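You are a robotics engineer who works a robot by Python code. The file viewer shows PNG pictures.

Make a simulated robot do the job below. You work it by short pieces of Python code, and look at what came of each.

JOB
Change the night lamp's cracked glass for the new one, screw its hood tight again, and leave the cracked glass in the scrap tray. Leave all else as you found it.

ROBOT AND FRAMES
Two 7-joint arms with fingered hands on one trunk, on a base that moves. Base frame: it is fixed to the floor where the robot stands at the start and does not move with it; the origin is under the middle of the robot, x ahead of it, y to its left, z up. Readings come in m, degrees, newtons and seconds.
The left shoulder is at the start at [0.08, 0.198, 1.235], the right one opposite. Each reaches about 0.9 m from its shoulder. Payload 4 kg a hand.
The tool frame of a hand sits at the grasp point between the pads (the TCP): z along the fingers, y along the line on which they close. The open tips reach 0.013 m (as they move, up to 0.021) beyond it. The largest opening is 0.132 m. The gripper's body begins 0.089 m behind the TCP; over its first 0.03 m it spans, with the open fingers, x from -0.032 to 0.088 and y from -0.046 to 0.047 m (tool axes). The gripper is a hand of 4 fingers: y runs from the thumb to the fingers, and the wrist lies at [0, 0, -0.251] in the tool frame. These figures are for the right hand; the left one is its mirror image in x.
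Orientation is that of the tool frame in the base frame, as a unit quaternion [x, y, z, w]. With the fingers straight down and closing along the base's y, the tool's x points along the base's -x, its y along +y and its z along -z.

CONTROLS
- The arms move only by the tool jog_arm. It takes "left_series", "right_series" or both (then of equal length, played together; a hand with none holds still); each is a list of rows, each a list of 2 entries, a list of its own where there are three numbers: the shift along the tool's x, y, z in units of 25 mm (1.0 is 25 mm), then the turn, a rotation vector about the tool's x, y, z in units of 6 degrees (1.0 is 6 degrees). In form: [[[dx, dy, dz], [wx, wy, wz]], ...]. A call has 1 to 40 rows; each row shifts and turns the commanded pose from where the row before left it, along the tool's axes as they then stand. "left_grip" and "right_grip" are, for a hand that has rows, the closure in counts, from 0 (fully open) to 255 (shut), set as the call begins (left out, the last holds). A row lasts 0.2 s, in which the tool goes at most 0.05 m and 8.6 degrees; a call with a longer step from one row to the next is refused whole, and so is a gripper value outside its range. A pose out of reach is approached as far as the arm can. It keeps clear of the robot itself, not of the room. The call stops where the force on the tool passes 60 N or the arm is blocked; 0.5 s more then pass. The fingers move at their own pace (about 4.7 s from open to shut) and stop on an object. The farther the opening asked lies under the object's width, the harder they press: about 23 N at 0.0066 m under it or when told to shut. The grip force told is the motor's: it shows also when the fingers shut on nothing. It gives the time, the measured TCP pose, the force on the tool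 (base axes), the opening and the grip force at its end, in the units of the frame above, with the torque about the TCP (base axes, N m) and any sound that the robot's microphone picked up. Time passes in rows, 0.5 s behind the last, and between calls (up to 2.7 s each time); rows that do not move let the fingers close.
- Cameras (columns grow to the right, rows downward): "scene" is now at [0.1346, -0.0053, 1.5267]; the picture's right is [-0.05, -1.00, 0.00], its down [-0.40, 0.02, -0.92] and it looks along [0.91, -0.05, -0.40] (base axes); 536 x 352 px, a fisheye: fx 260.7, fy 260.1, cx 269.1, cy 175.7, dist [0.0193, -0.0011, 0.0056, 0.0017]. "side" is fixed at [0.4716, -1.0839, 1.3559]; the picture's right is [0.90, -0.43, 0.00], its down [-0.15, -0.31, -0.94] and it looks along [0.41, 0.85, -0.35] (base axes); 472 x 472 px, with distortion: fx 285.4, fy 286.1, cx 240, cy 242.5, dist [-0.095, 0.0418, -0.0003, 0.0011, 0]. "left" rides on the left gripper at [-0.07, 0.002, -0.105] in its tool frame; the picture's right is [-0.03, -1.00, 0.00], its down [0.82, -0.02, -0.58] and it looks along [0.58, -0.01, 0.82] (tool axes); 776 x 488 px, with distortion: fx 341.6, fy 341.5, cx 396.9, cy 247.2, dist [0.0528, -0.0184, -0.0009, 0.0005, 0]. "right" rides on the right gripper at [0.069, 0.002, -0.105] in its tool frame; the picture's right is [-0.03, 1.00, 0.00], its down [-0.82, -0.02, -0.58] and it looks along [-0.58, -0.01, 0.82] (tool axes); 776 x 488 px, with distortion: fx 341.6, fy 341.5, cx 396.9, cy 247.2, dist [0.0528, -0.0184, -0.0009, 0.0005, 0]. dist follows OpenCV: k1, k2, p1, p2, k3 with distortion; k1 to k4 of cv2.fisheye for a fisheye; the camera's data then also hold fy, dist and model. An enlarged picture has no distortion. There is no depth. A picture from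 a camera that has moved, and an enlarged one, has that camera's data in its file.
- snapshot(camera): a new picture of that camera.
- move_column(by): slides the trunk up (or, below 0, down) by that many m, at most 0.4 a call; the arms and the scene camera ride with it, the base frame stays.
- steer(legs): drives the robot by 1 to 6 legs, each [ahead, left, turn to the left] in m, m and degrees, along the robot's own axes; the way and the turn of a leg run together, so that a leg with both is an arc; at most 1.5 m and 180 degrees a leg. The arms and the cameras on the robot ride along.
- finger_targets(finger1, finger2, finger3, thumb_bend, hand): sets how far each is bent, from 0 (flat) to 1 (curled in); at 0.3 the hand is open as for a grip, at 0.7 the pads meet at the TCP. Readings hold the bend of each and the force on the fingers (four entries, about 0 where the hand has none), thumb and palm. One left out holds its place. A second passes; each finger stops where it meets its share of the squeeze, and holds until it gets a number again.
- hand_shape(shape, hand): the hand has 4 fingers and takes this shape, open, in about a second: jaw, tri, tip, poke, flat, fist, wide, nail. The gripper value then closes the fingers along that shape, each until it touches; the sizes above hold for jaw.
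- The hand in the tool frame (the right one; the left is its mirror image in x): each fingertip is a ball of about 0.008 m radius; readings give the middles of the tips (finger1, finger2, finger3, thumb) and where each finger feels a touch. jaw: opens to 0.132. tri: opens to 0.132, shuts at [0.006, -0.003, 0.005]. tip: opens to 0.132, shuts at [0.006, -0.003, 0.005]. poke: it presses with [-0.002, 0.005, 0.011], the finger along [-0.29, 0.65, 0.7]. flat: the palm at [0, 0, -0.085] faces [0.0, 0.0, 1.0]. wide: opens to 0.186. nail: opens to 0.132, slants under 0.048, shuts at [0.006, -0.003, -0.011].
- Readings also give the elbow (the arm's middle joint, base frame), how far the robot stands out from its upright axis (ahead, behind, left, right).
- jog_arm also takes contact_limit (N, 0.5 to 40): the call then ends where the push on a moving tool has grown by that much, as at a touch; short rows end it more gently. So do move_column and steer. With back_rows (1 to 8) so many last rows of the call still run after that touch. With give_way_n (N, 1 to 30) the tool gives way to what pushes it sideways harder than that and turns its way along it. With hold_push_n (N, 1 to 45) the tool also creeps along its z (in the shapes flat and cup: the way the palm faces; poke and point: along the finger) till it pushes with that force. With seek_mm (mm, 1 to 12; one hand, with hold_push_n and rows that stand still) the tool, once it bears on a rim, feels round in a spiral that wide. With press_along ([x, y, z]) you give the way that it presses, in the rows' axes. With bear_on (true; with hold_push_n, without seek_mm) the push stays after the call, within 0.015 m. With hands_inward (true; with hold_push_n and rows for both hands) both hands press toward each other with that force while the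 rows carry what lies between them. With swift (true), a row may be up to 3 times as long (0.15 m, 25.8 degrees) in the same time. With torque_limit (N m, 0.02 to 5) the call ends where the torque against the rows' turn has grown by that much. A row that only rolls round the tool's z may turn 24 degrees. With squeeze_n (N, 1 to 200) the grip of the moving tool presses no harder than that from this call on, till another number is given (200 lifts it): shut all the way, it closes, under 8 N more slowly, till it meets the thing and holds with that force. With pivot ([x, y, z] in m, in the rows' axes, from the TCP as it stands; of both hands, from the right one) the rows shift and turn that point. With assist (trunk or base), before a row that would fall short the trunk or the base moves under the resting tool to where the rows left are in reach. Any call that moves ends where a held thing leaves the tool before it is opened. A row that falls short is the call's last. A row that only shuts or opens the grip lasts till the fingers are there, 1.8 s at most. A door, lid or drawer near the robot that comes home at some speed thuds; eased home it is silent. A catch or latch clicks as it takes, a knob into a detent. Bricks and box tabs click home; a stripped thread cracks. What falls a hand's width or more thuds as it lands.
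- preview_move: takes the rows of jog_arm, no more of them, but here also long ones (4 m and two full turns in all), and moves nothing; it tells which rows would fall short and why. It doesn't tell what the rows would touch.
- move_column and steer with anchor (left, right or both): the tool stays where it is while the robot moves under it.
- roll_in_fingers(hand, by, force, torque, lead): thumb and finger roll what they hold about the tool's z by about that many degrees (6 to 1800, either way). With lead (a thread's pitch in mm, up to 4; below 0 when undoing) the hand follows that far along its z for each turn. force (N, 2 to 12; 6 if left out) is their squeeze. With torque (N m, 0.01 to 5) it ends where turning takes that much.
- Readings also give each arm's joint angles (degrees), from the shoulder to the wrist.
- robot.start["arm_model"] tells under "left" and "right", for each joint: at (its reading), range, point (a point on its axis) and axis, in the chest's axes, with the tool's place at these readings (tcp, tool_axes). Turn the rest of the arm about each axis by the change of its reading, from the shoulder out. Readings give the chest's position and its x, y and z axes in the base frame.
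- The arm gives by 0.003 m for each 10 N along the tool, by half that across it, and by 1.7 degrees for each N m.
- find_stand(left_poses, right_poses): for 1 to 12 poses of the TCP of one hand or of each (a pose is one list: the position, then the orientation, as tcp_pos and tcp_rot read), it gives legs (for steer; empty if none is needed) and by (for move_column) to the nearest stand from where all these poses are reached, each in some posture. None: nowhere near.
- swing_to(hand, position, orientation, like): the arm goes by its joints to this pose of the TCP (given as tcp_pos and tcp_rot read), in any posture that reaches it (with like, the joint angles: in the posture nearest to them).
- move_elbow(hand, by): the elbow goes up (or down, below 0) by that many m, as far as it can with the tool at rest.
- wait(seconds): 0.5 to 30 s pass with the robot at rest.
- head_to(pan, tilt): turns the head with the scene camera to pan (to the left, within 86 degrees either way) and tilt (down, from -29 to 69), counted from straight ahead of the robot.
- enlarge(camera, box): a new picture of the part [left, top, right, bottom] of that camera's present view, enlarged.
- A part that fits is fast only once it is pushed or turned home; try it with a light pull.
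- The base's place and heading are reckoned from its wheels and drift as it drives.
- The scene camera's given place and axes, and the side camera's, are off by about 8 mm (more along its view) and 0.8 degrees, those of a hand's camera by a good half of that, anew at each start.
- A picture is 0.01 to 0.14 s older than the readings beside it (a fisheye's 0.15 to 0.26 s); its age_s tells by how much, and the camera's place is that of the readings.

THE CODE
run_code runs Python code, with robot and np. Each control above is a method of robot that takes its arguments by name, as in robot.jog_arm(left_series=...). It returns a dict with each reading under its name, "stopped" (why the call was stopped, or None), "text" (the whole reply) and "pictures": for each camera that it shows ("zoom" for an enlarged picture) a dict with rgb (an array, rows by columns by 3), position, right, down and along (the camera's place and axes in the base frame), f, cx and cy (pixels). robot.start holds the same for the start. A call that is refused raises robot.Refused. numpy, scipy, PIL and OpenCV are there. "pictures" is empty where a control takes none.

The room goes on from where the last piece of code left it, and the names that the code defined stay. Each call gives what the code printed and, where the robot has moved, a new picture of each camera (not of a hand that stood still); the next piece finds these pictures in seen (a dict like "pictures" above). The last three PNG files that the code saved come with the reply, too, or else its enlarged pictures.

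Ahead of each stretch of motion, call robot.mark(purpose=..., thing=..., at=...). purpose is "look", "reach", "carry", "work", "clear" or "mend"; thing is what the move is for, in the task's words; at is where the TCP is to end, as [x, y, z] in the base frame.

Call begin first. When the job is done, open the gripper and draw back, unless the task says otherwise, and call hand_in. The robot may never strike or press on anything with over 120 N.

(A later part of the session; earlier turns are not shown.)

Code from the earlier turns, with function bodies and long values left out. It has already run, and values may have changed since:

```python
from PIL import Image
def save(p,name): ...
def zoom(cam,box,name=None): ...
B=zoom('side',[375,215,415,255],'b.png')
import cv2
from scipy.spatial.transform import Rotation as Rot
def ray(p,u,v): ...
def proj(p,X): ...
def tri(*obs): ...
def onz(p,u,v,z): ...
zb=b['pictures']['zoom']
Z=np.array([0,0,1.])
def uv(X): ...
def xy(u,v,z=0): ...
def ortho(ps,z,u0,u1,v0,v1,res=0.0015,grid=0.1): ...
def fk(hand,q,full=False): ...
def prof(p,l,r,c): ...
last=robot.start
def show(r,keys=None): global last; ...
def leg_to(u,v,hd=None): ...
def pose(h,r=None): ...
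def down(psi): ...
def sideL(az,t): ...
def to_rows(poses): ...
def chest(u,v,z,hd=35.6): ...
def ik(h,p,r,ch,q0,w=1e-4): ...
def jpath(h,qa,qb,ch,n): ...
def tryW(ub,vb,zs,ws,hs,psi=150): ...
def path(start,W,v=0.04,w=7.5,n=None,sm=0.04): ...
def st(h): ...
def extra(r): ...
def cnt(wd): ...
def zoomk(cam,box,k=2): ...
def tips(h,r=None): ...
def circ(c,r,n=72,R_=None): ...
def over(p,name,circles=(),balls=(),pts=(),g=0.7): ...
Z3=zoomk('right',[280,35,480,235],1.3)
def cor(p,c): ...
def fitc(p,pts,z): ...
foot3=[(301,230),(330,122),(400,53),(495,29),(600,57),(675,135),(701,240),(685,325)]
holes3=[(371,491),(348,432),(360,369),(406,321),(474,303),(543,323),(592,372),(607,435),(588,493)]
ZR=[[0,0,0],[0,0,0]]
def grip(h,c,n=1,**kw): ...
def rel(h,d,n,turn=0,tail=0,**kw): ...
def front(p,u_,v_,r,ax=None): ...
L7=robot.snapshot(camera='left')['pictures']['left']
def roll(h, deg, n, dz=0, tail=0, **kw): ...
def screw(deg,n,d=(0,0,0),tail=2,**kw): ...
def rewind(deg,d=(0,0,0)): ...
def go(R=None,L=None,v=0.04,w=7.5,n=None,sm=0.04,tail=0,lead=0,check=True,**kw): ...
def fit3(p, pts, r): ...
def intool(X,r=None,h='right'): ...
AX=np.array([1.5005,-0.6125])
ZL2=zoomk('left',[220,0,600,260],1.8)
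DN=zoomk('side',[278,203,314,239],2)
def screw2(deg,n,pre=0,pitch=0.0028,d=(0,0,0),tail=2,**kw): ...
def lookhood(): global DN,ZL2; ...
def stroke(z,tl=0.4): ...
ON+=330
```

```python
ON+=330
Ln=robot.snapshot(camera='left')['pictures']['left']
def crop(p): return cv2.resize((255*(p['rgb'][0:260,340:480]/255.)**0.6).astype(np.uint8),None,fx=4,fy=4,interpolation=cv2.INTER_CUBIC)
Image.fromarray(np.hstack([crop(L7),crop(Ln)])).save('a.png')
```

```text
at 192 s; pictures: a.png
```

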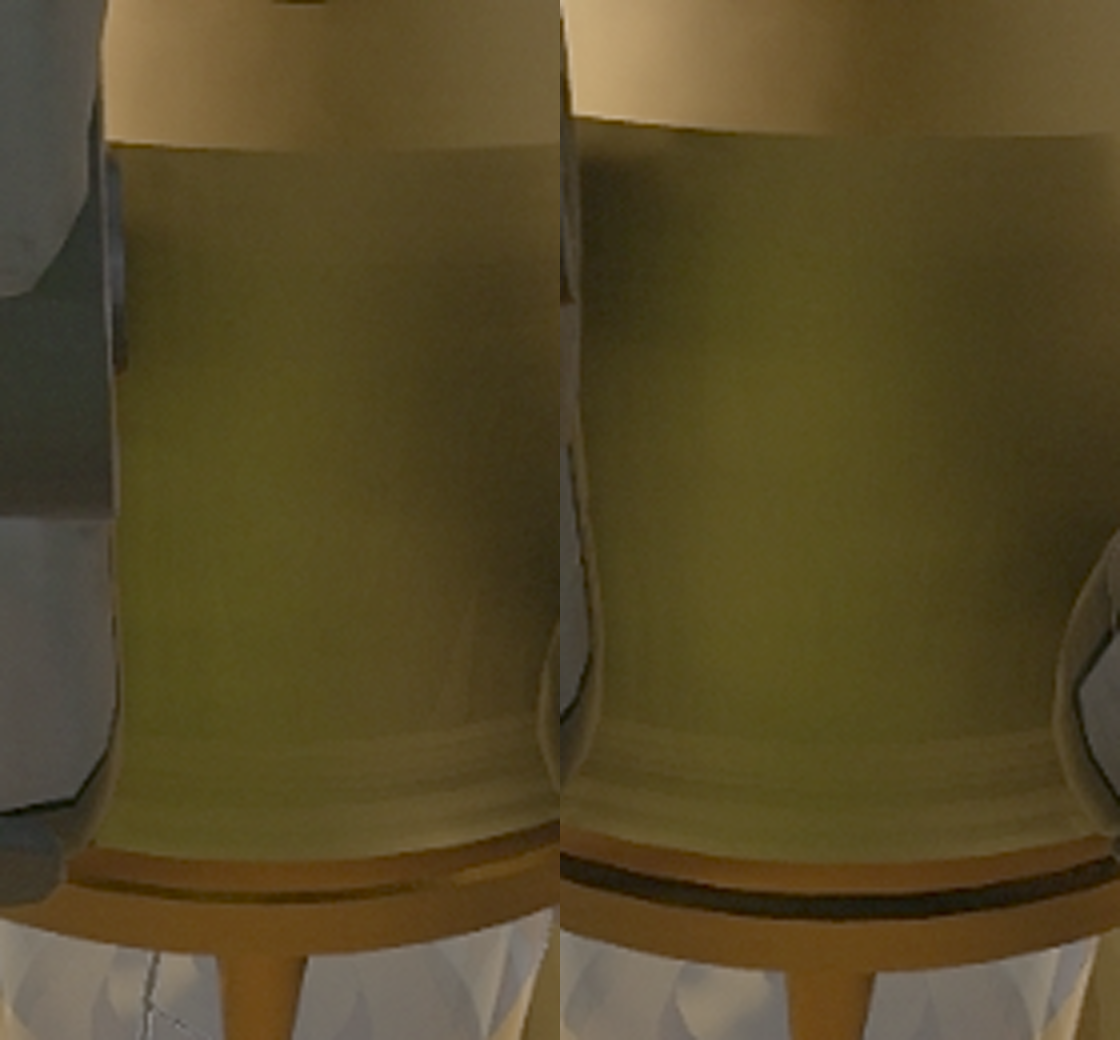

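```python
d=np.array([1.5008,-0.6122,0.843])-uv(pose('right')[0])
rewind(265,d=d*np.array([0.7,0.3,1])+[0,0.001,0]);grip('right',255)
T=np.array(last['right_fingertips']);PY=float(T[:,1].mean());RT0=robot.snapshot(camera='right')['pictures']['right']
degs=[14]*9+[8]*2+[4]*22
rows=[[[0,0,(0.0027*g/360+(0.0006 if i==0 else 0))/0.025],[0,0,g/6]] for i,g in enumerate(degs)]
show(robot.jog_arm(right_series=rows,torque_limit=0.35,pivot=[0,PY,0]));extra(last);st('right');st('left')
Ln=robot.snapshot(camera='left')['pictures']['left']
Image.fromarray(np.hstack([crop(L7),crop(Ln)])).save('a.png')
```

```text
stopped: None
right uvz [ 1.4989 -0.613   0.8416] psi 333.2 z [-0.0027 -0.0007 -1.    ] F [-0.2  0.5 -0.1] M [-0.02 -0.03  0.  ] w 0.0785 grip 0.1 [0.0, 0.1, 0.1, 0.0, 0.0, 0.0] q [-18.4, -39.9, 74.6, 68.5, 133.1, 129.9, -92.3]
stopped: None
  + left_mean force : [-0.34, 0.37, -0.95]
  + left_touch : [None, [0.0174, 0.0381, 0.0054], [0.0179, -0.0374, 0.0053], None]
  + right_mean force : [0.11, 0.58, 0.01]
  + right_touch : [[0.0171, 0.0308, 0.0056], [-0.015, 0.0317, 0.0054], [-0.0167, -0.0317, 0.0049], [0.0172, -0.0304, 0.005]]
  + right joints allow a turn about the tool's z of : [290.0, -80.0]
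right uvz [ 1.499  -0.6125  0.8412] psi 333.0 z [-0.0045  0.0004 -1.    ] F [0.6 0.9 0. ] M [0.   0.02 0.02] w 0.0554 grip 23.6 [21.3, 20.9, 20.0, 0.0, 22.3, 0.1] q [-18.5, -39.9, 74.4, 68.6, 133.1, 129.8, -91.8]
[[0.0188, 0.0342, 0.005], [-0.018, 0.0345, 0.0054], [-0.0181, -0.0367, 0.0049], [0.0186, -0.0364, 0.0051]]
stopped: stopped in row 24 (right hand): the torque grew by the amount asked; the commanded pose is now the measured one
  + left_touch : [None, [0.0187, 0.0392, 0.0065], [0.0186, -0.0347, 0.0038], None]
  + right_touch : [[0.017, 0.0313, 0.0053], [-0.0162, 0.0313, 0.0046], [-0.0165, -0.0316, 0.0045], [0.0171, -0.0317, 0.0043]]
  + right joints allow a turn about the tool's z of : [100.0, -280.0]
  + stopped in row 24 (right hand) : the torque grew by the amount asked; the commanded pose is now the measured one
right uvz [ 1.5003 -0.6097  0.8399] psi 141.9 z [-0.0004  0.0028 -1.    ] F [-0.1 -1.4  0.7] M [ 0.03 -0.05  0.01] w 0.0558 grip 23.5 [21.6, 22.3, 22.7, 0.0, 22.5, 0.0] q [-18.8, -21.2, 40.6, 93.9, 118.5, 149.7, 84.8]
left uvz [ 1.4966 -0.6107  0.7863] psi 152.8 z [ 0.8903 -0.4227 -0.1692] F [0.5 1.6 0.4] M [ 0.01  0.02 -0.23] w 0.0644 grip 0.0 [0.0, 21.9, 20.6, 0.0, 0.0, 0.0] q [-67.3, -18.2, 1.2, 85.0, 67.2, 49.2, 8.8]
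at 205 s; pictures: scene, right, side, a.png
```

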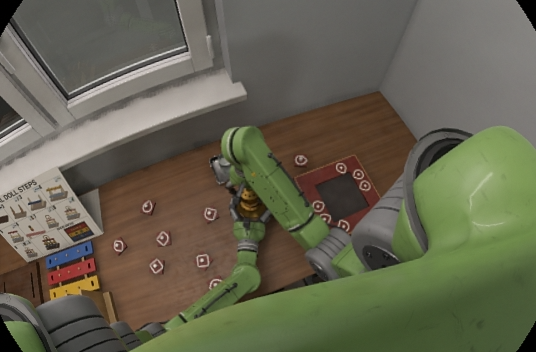

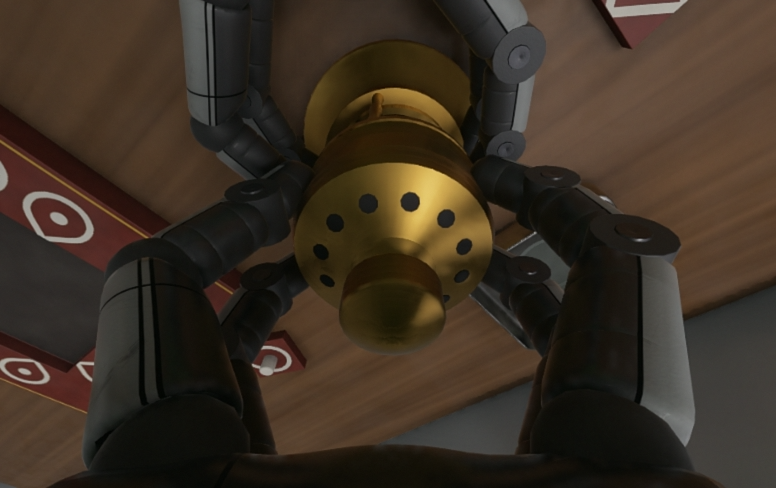

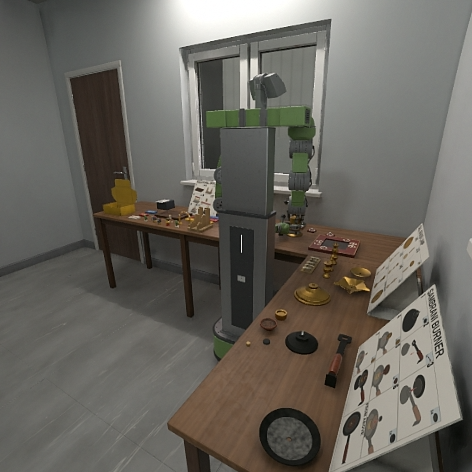

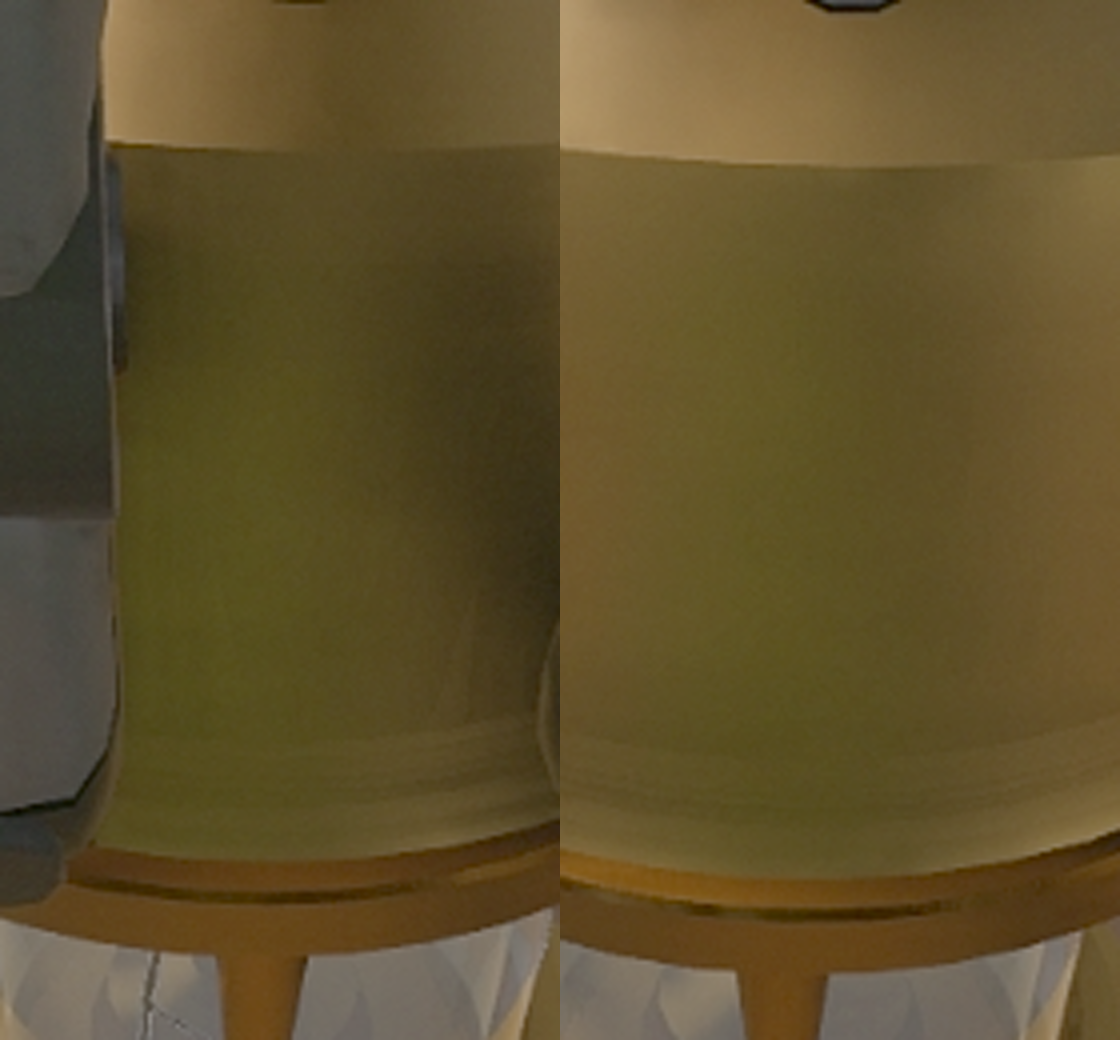

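```python
ZT1=zoomk('right',[290,70,500,300],1.5)
show(robot.jog_arm(right_series=[[[0,0,0],[0,0,1/6]]]*4+[ZR]*2,torque_limit=0.7,pivot=[0,PY,0]));extra(last);st('right');st('left')
ZT2=zoomk('right',[290,70,500,300],1.5)
Image.fromarray(np.hstack([over(ZT1,None)[:,250:920],over(ZT2,None)[:,250:920]])).save('a.png')
```

```text
stopped: None
  + left_mean force : [-0.51, 2.87, 0.97]
  + left_touch : [None, [0.0182, 0.039, 0.0064], [0.0183, -0.035, 0.0045], None]
  + right_mean force : [0.45, -4.39, 2.56]
  + right_touch : [[0.0166, 0.031, 0.0051], [-0.0161, 0.0315, 0.0051], [-0.0169, -0.0312, 0.0049], [0.0156, -0.0317, 0.0058]]
  + right joints allow a turn about the tool's z of : [90.0, -280.0]
right uvz [ 1.5004 -0.6098  0.8398] psi 139.0 z [-0.0016  0.0012 -1.    ] F [-3.1 -4.1  2.9] M [-0.02 -0.04  0.66] w 0.0554 grip 22.9 [21.9, 20.3, 24.8, 0.0, 23.1, 0.0] q [-18.8, -20.7, 39.9, 94.3, 118.2, 150.0, 87.4]
left uvz [ 1.4965 -0.6107  0.7862] psi 152.0 z [ 0.8857 -0.4312 -0.172 ] F [1.4 1.7 0.9] M [ 0.05 -0.01 -0.57] w 0.0644 grip 0.0 [0.1, 21.4, 18.7, 0.0, 0.1, 0.1] q [-66.7, -18.4, 1.2, 85.2, 66.9, 48.0, 9.5]
at 207 s; pictures: scene, side, a.png
```

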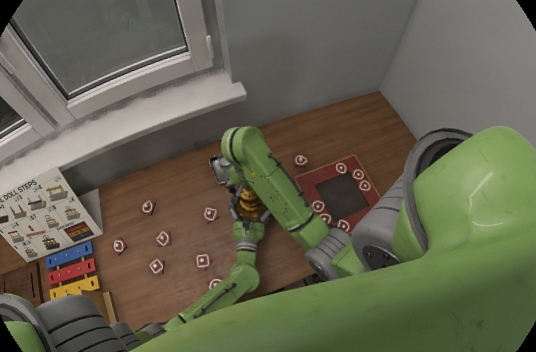

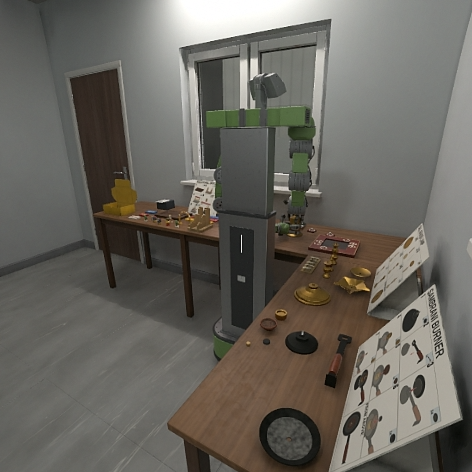

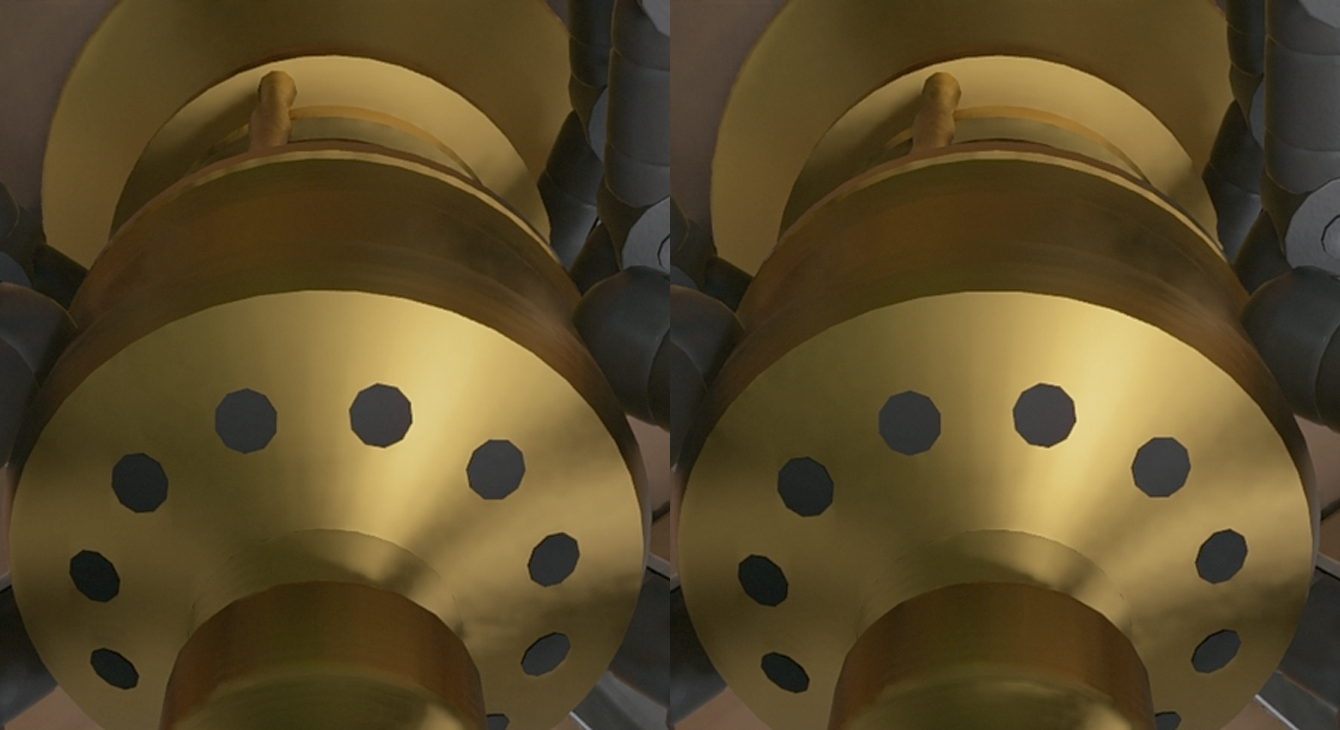

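```python
def azs(p,pts,z,c):
    return [round(float(np.degrees(np.arctan2(*(uv(onz(p,*q,z))[:2]-c[:2])[::-1]))%360),1) for q in pts]
p3=cor(Z3,'right');c3=fit3(p3,holes3,0.0242);f3=fitc(p3,foot3,0.746)[0];print(c3,f3,azs(p3,holes3,c3[2],c3),azs(p3,[(567,163)],0.775,f3))
pT=cor(ZT2,'right');hT=[(x-670+250,y) for x,y in [(785,672),(763,580),(805,486),(910,423),(1044,415),(1161,466),(1221,556),(1215,651)]]
cT=fit3(pT,hT,0.0242);fT=fitc(pT,[(x-420,y) for x,y in [(783,225),(830,135),(900,78),(998,55),(1100,80),(1170,135),(1215,225)]],0.7745)[0];print(cT,fT,azs(pT,hT,cT[2],cT),azs(pT,[(941-420,88)],0.775,fT))
p,r=pose('left');back=p-r.apply([0,0,0.075])+Z*0.012
robot.mark(purpose='clear',thing='night lamp base',at=back.tolist())
go(L=[(back,r)],v=0.015,lead=5,left_grip=0)
st('right')
```

```text
[ 1.5376 -1.2214  0.864 ] [ 1.5372 -1.2211] [261.1, 231.1, 201.0, 171.0, 141.1, 111.1, 81.2, 51.2, 21.5] [111.4]
[ 1.5019 -0.611   0.8637] [ 1.5016 -0.6106] [246.2, 216.4, 186.4, 156.4, 126.4, 96.4, 66.3, 36.4] [152.8]
stopped: None
  + right_touch : [[0.017, 0.031, 0.005], [-0.0162, 0.0313, 0.0048], [-0.0172, -0.0311, 0.005], [0.0169, -0.0317, 0.0055]]
  + left joints allow a turn about the tool's z of : [170.0, -170.0]
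left uvz [ 1.432  -0.5807  0.8115] psi 153.8 z [ 0.8912 -0.4202 -0.171 ] F [0.1 0.2 0.8] M [ 0.02 -0.02  0.  ] w 0.1318 grip 0.1 [0.1, 0.1, 0.0, 0.1, 0.1, 0.0] q [-85.8, -28.2, 3.7, 94.7, 70.6, 70.1, -2.3]
right uvz [ 1.5004 -0.6092  0.8399] psi 138.2 z [ 0.0012  0.0016 -1.    ] F [-1.9 -0.   0.9] M [ 0.04 -0.01  0.25] w 0.0553 grip 22.9 [22.4, 21.4, 23.0, 0.0, 22.7, 0.0] q [-18.8, -20.6, 39.8, 94.5, 118.3, 150.1, 88.2]
at 211 s; pictures: scene, left, side
```

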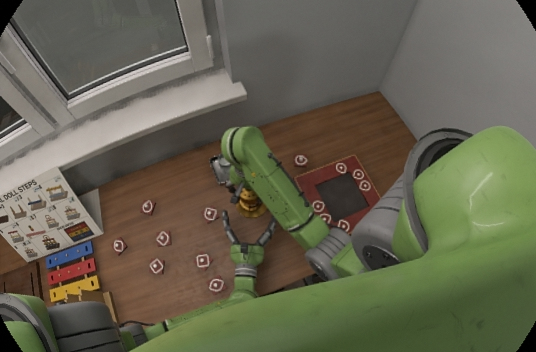

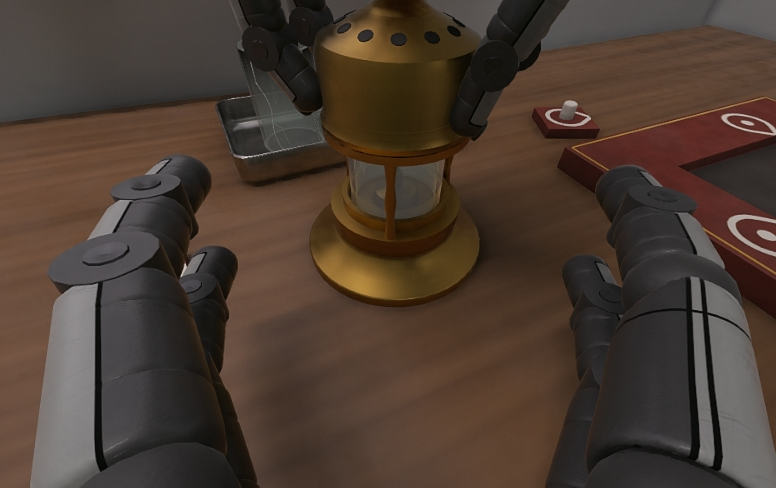

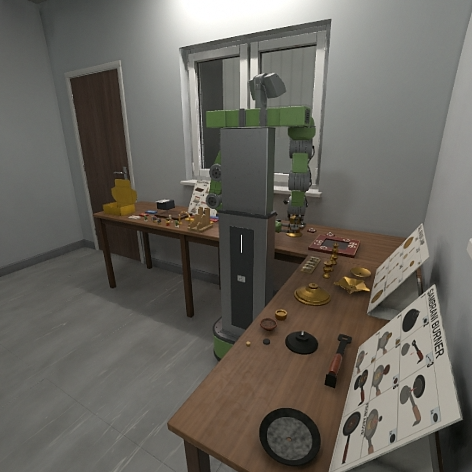

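```python
H2=np.array([1.5365,-1.219])
robot.mark(purpose='carry',thing='night lamp',at=xy(*H2,0.841).tolist())
p,r=pose('right')
ok=go(R=[(p+Z*0.06,r),(xy(1.54,-0.90,0.905),down(175)),(xy(*H2,0.898),down(217)),(xy(*H2,0.856),down(217))],v=0.03,w=6,sm=0.025,tail=2)
D4=zoomk('side',[365,195,435,265]);over(D4,'b.png')
```

```text
stopped: None
  + left_mean force : [0.07, 0.05, -0.12]
  + right_mean force : [0.03, -0.01, -12.94]
  + right_touch : [[0.0168, 0.031, 0.0056], [-0.0168, 0.0306, 0.0054], [-0.0159, -0.032, 0.0045], [0.0175, -0.033, 0.0047]]
  + right joints allow a turn about the tool's z of : [210.0, -140.0]
right uvz [ 1.5322 -1.2182  0.8579] psi 216.6 z [-0.004  0.002 -1.   ] F [  0.    0.4 -12.5] M [0.   0.02 0.02] w 0.0557 grip 22.8 [21.6, 22.0, 21.9, 0.0, 21.9, 0.0] q [55.6, 54.7, 12.0, 19.5, 147.2, 104.0, -35.3]
at 218 s; pictures: scene, right, side, b.png
```

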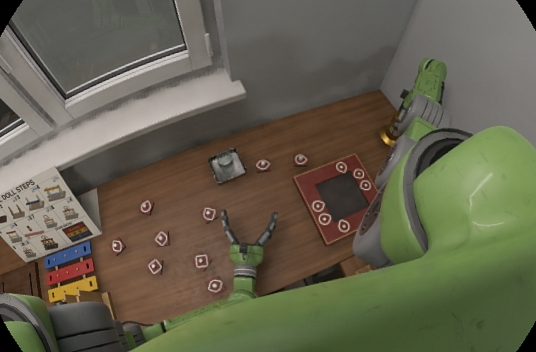

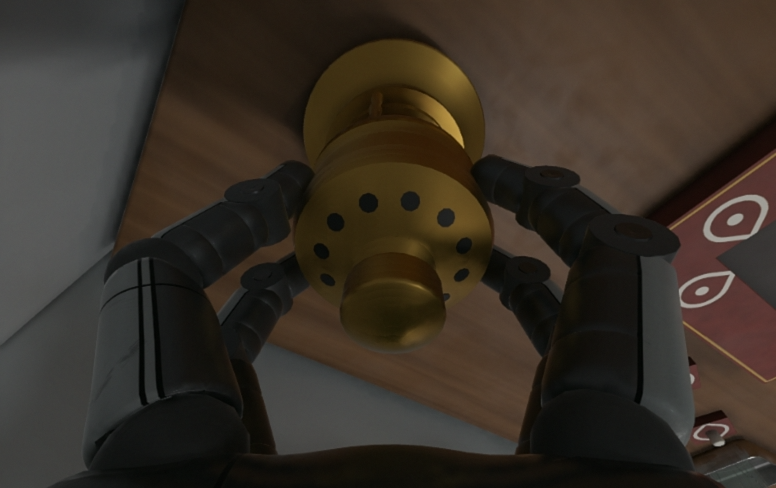

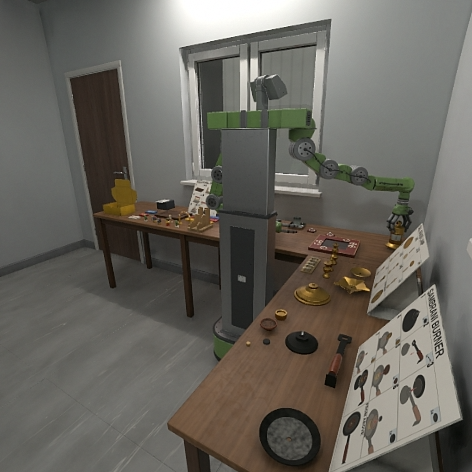

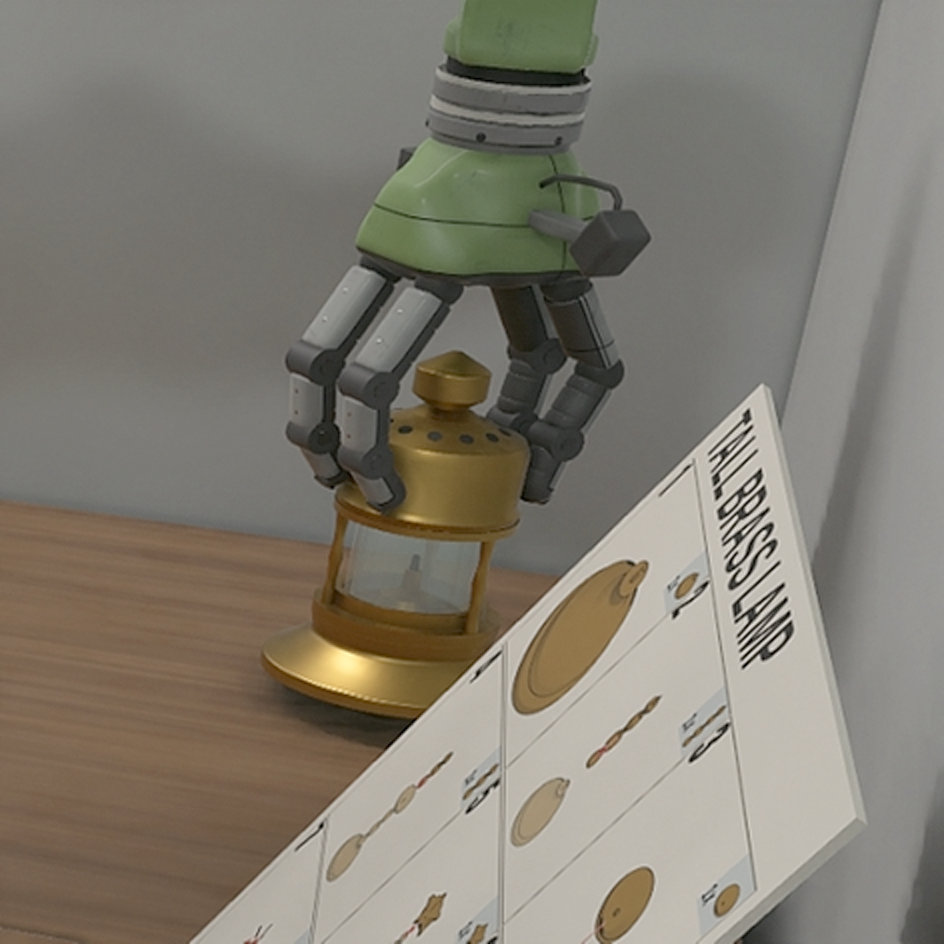

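```python
rel('right',xy(0.002,0,-0.020),7,tail=2,contact_limit=15)
D4=zoomk('side',[365,195,435,265]);over(D4,'b.png')
```

```text
stopped: None
  + left_mean force : [0.13, 0.13, -0.02]
  + right_mean force : [-0.18, 0.27, -2.71]
  + right_touch : [[0.0169, 0.0315, 0.0053], [-0.016, 0.0305, 0.0053], [-0.0168, -0.0319, 0.0052], [0.0169, -0.0317, 0.0049]]
  + right joints allow a turn about the tool's z of : [200.0, -140.0]
right uvz [ 1.5362 -1.2209  0.8411] psi 216.6 z [-0.002  0.002 -1.   ] F [ 0.4 -0.3 -0.9] M [0.03 0.01 0.02] w 0.0557 grip 23.5 [21.5, 22.1, 22.2, 0.0, 22.2, 0.1] q [55.4, 63.5, -0.5, 17.5, 150.6, 96.4, -31.8]
at 220 s; pictures: scene, right, side, b.png
```

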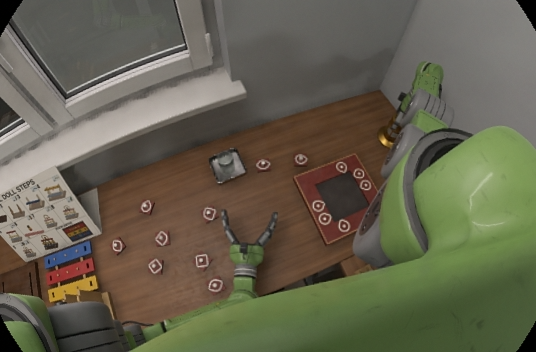

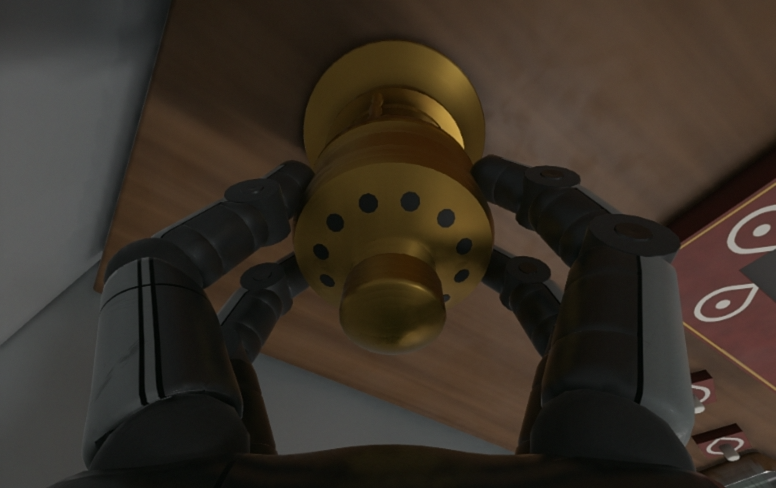

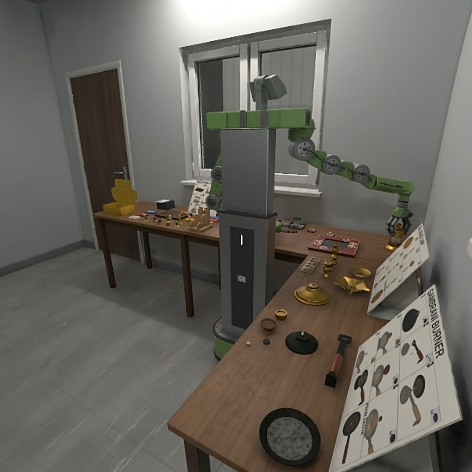

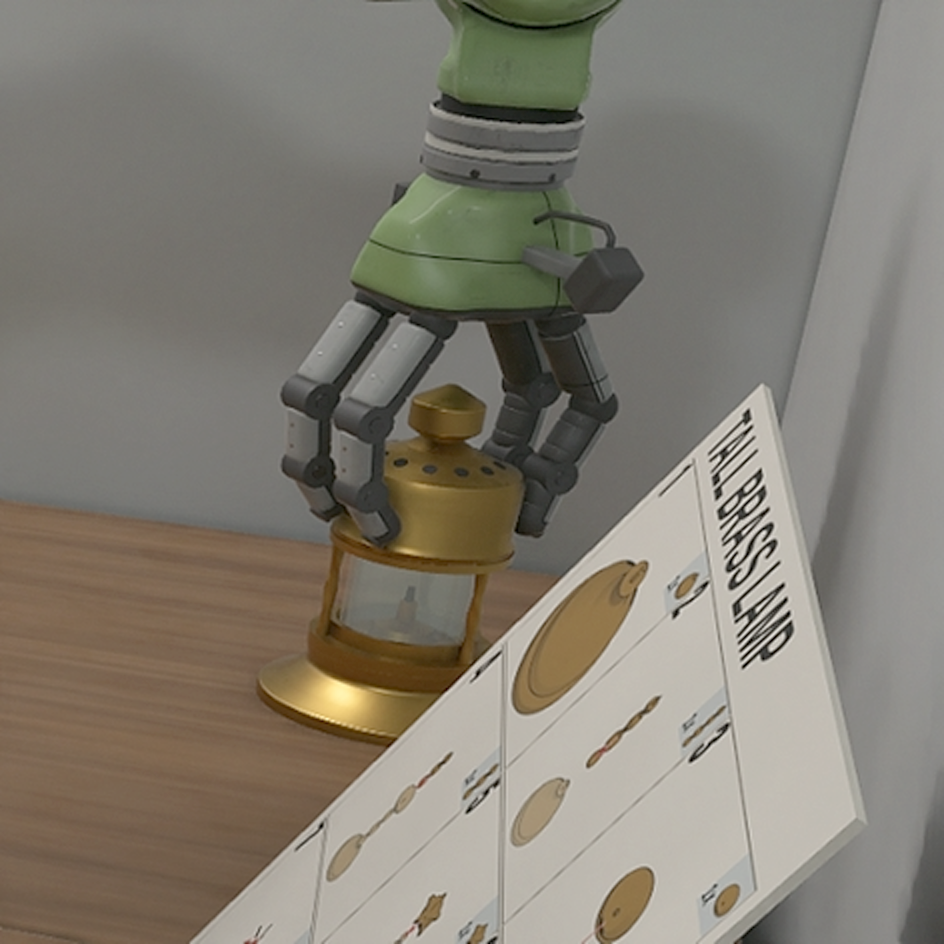

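```python
robot.mark(purpose='clear',thing='night lamp',at=xy(1.56,-0.98,0.95).tolist())
grip('right',cnt(0.085))
p,r=pose('right')
go(R=[(p+Z*0.105,r),(xy(1.56,-0.98,0.95),r)],v=0.035,sm=0.03,right_grip=0)
F1=zoomk('side',[280,195,420,275],1.6);F2=zoomk('side',[375,215,415,255],1.6)
up=lambda p:cv2.resize(p['rgb'],F1['rgb'].shape[1::-1],interpolation=cv2.INTER_CUBIC)
Image.fromarray(np.hstack([up(zb),F1['rgb']])).save('a.png')
Image.fromarray(np.hstack([up(B),F2['rgb']])).save('b.png')
over(zoomk('left',[150,0,520,250],1.3),'c.png')
```

```text
stopped: None
  + left_mean force : [0.1, -0.15, -0.07]
  + right_mean force : [-0.02, 0.03, -1.67]
  + right joints allow a turn about the tool's z of : [200.0, -140.0]
right uvz [ 1.5326 -1.2177  0.8407] psi 216.6 z [-0.004  0.002 -1.   ] F [-0.2  0.1 -0.9] M [-0.02 -0.01 -0.01] w 0.0849 grip 0.1 [0.0, 0.0, 0.1, 0.0, 0.1, 0.0] q [55.5, 60.2, 3.4, 18.1, 149.8, 98.1, -32.5]
[[0.0181, 0.0502, 0.0059], [-0.0173, 0.0506, 0.0059], [-0.0176, -0.0504, 0.0054], [0.0173, -0.0502, 0.0051]]
stopped: None
  + right joints allow a turn about the tool's z of : [220.0, -140.0]
right uvz [ 1.5629 -0.9809  0.9436] psi 216.6 z [-0.004 -0.    -1.   ] F [ 0.9 -0.4 -0.8] M [-0.02 -0.05 -0.04] w 0.1303 grip 0.1 [0.1, 0.0, 0.0, 0.0, 0.0, 0.0] q [35.4, -4.0, 78.1, 36.9, 122.4, 144.6, -40.1]
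at 227 s; pictures: scene, right, side, a.png, b.png, c.png
```

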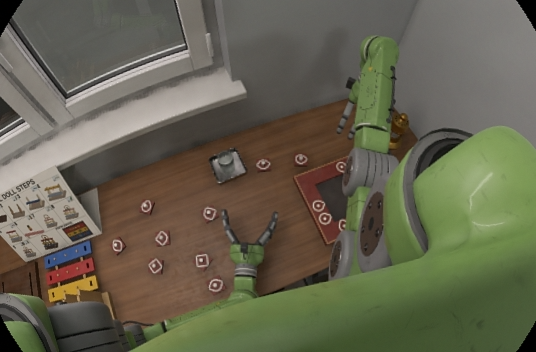

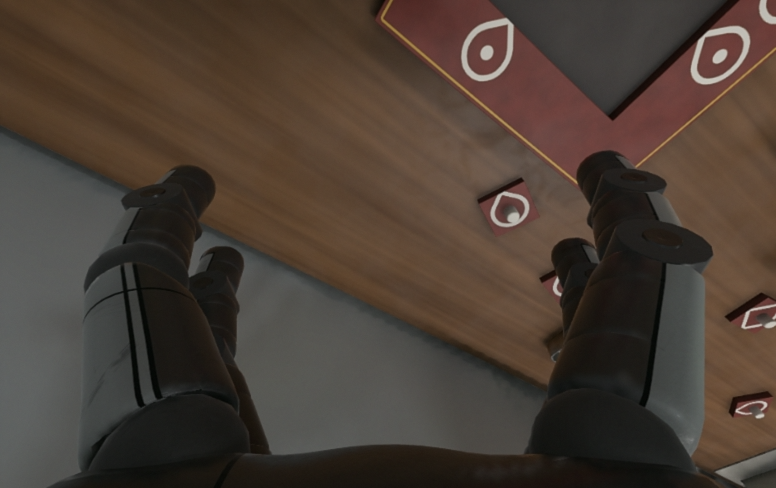

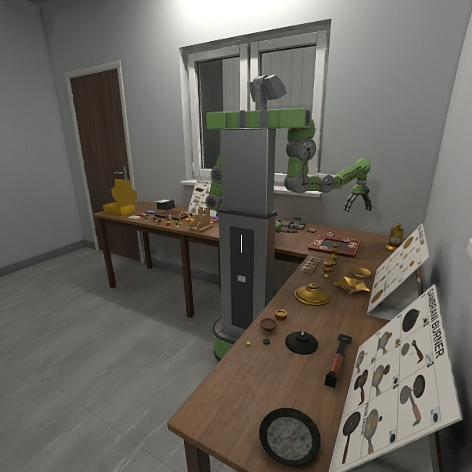

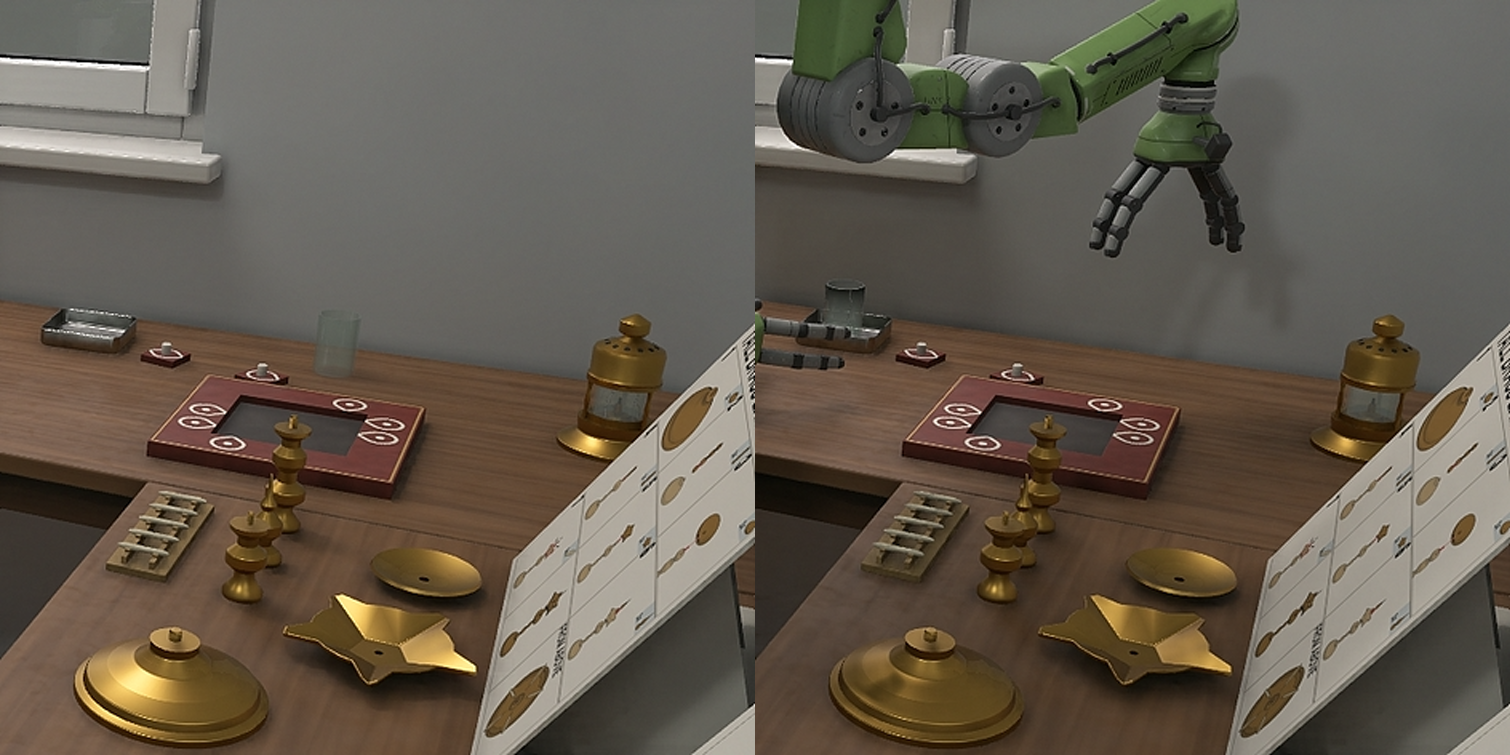

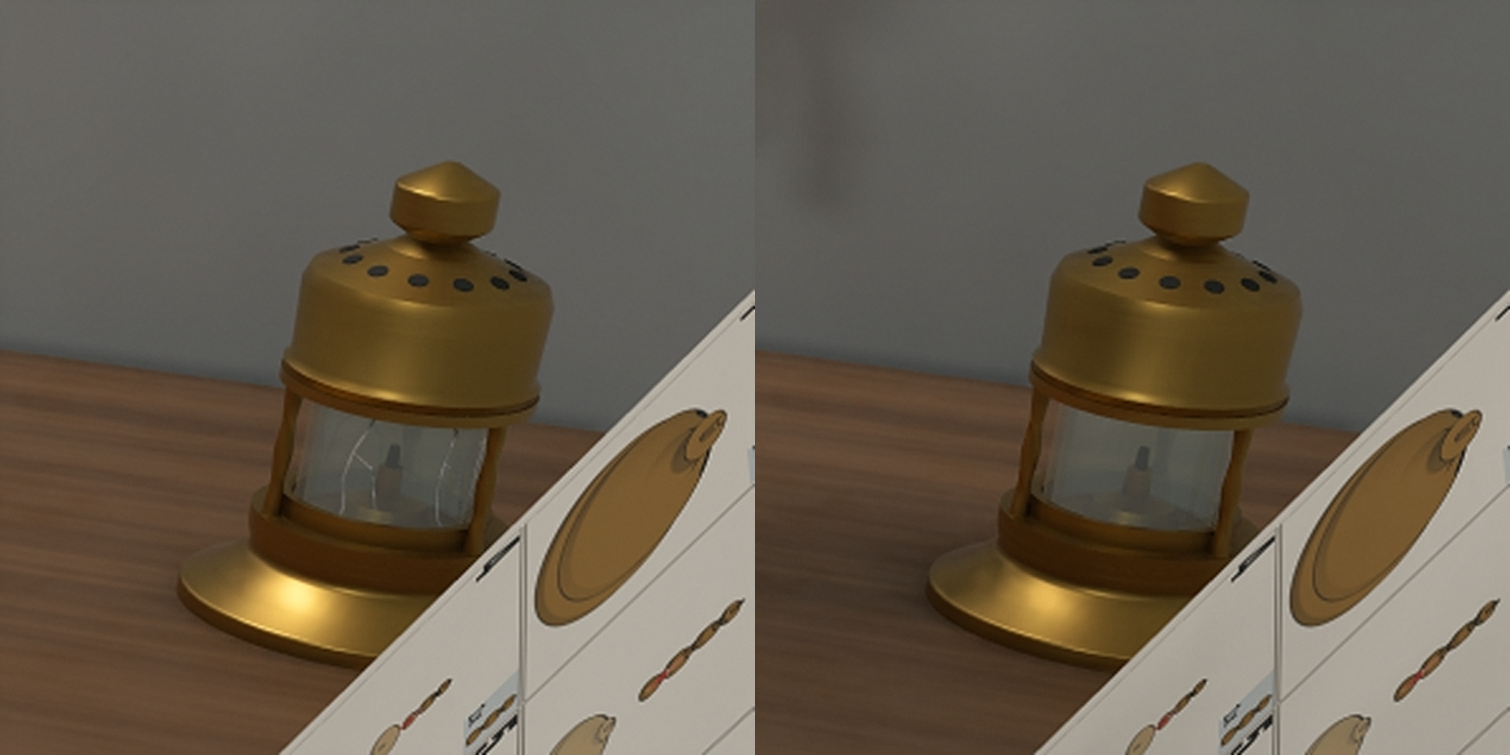

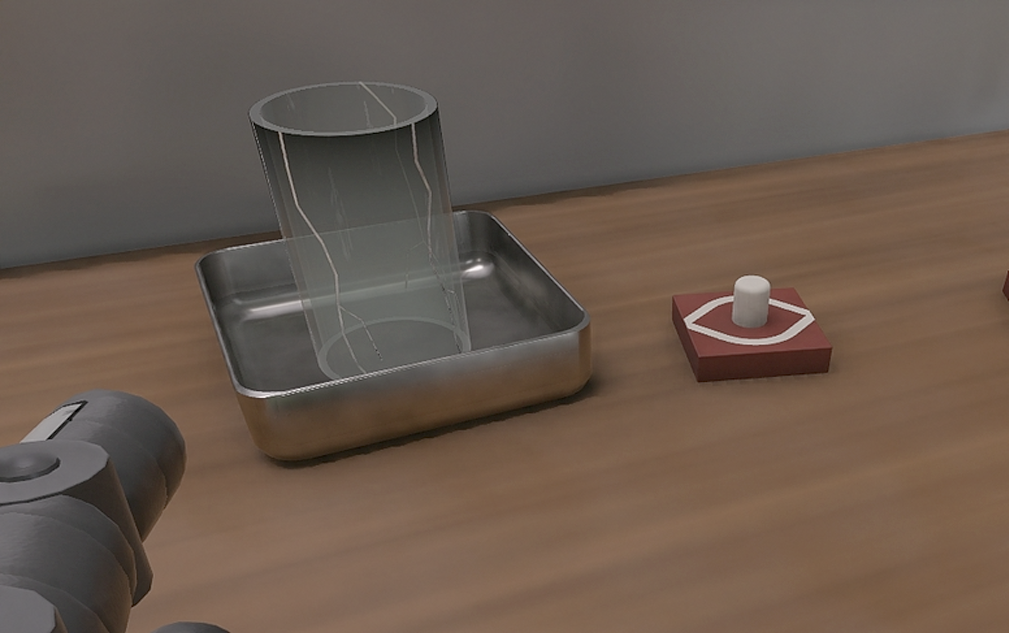

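Request:
hand_in()

```text
Handed in.
```

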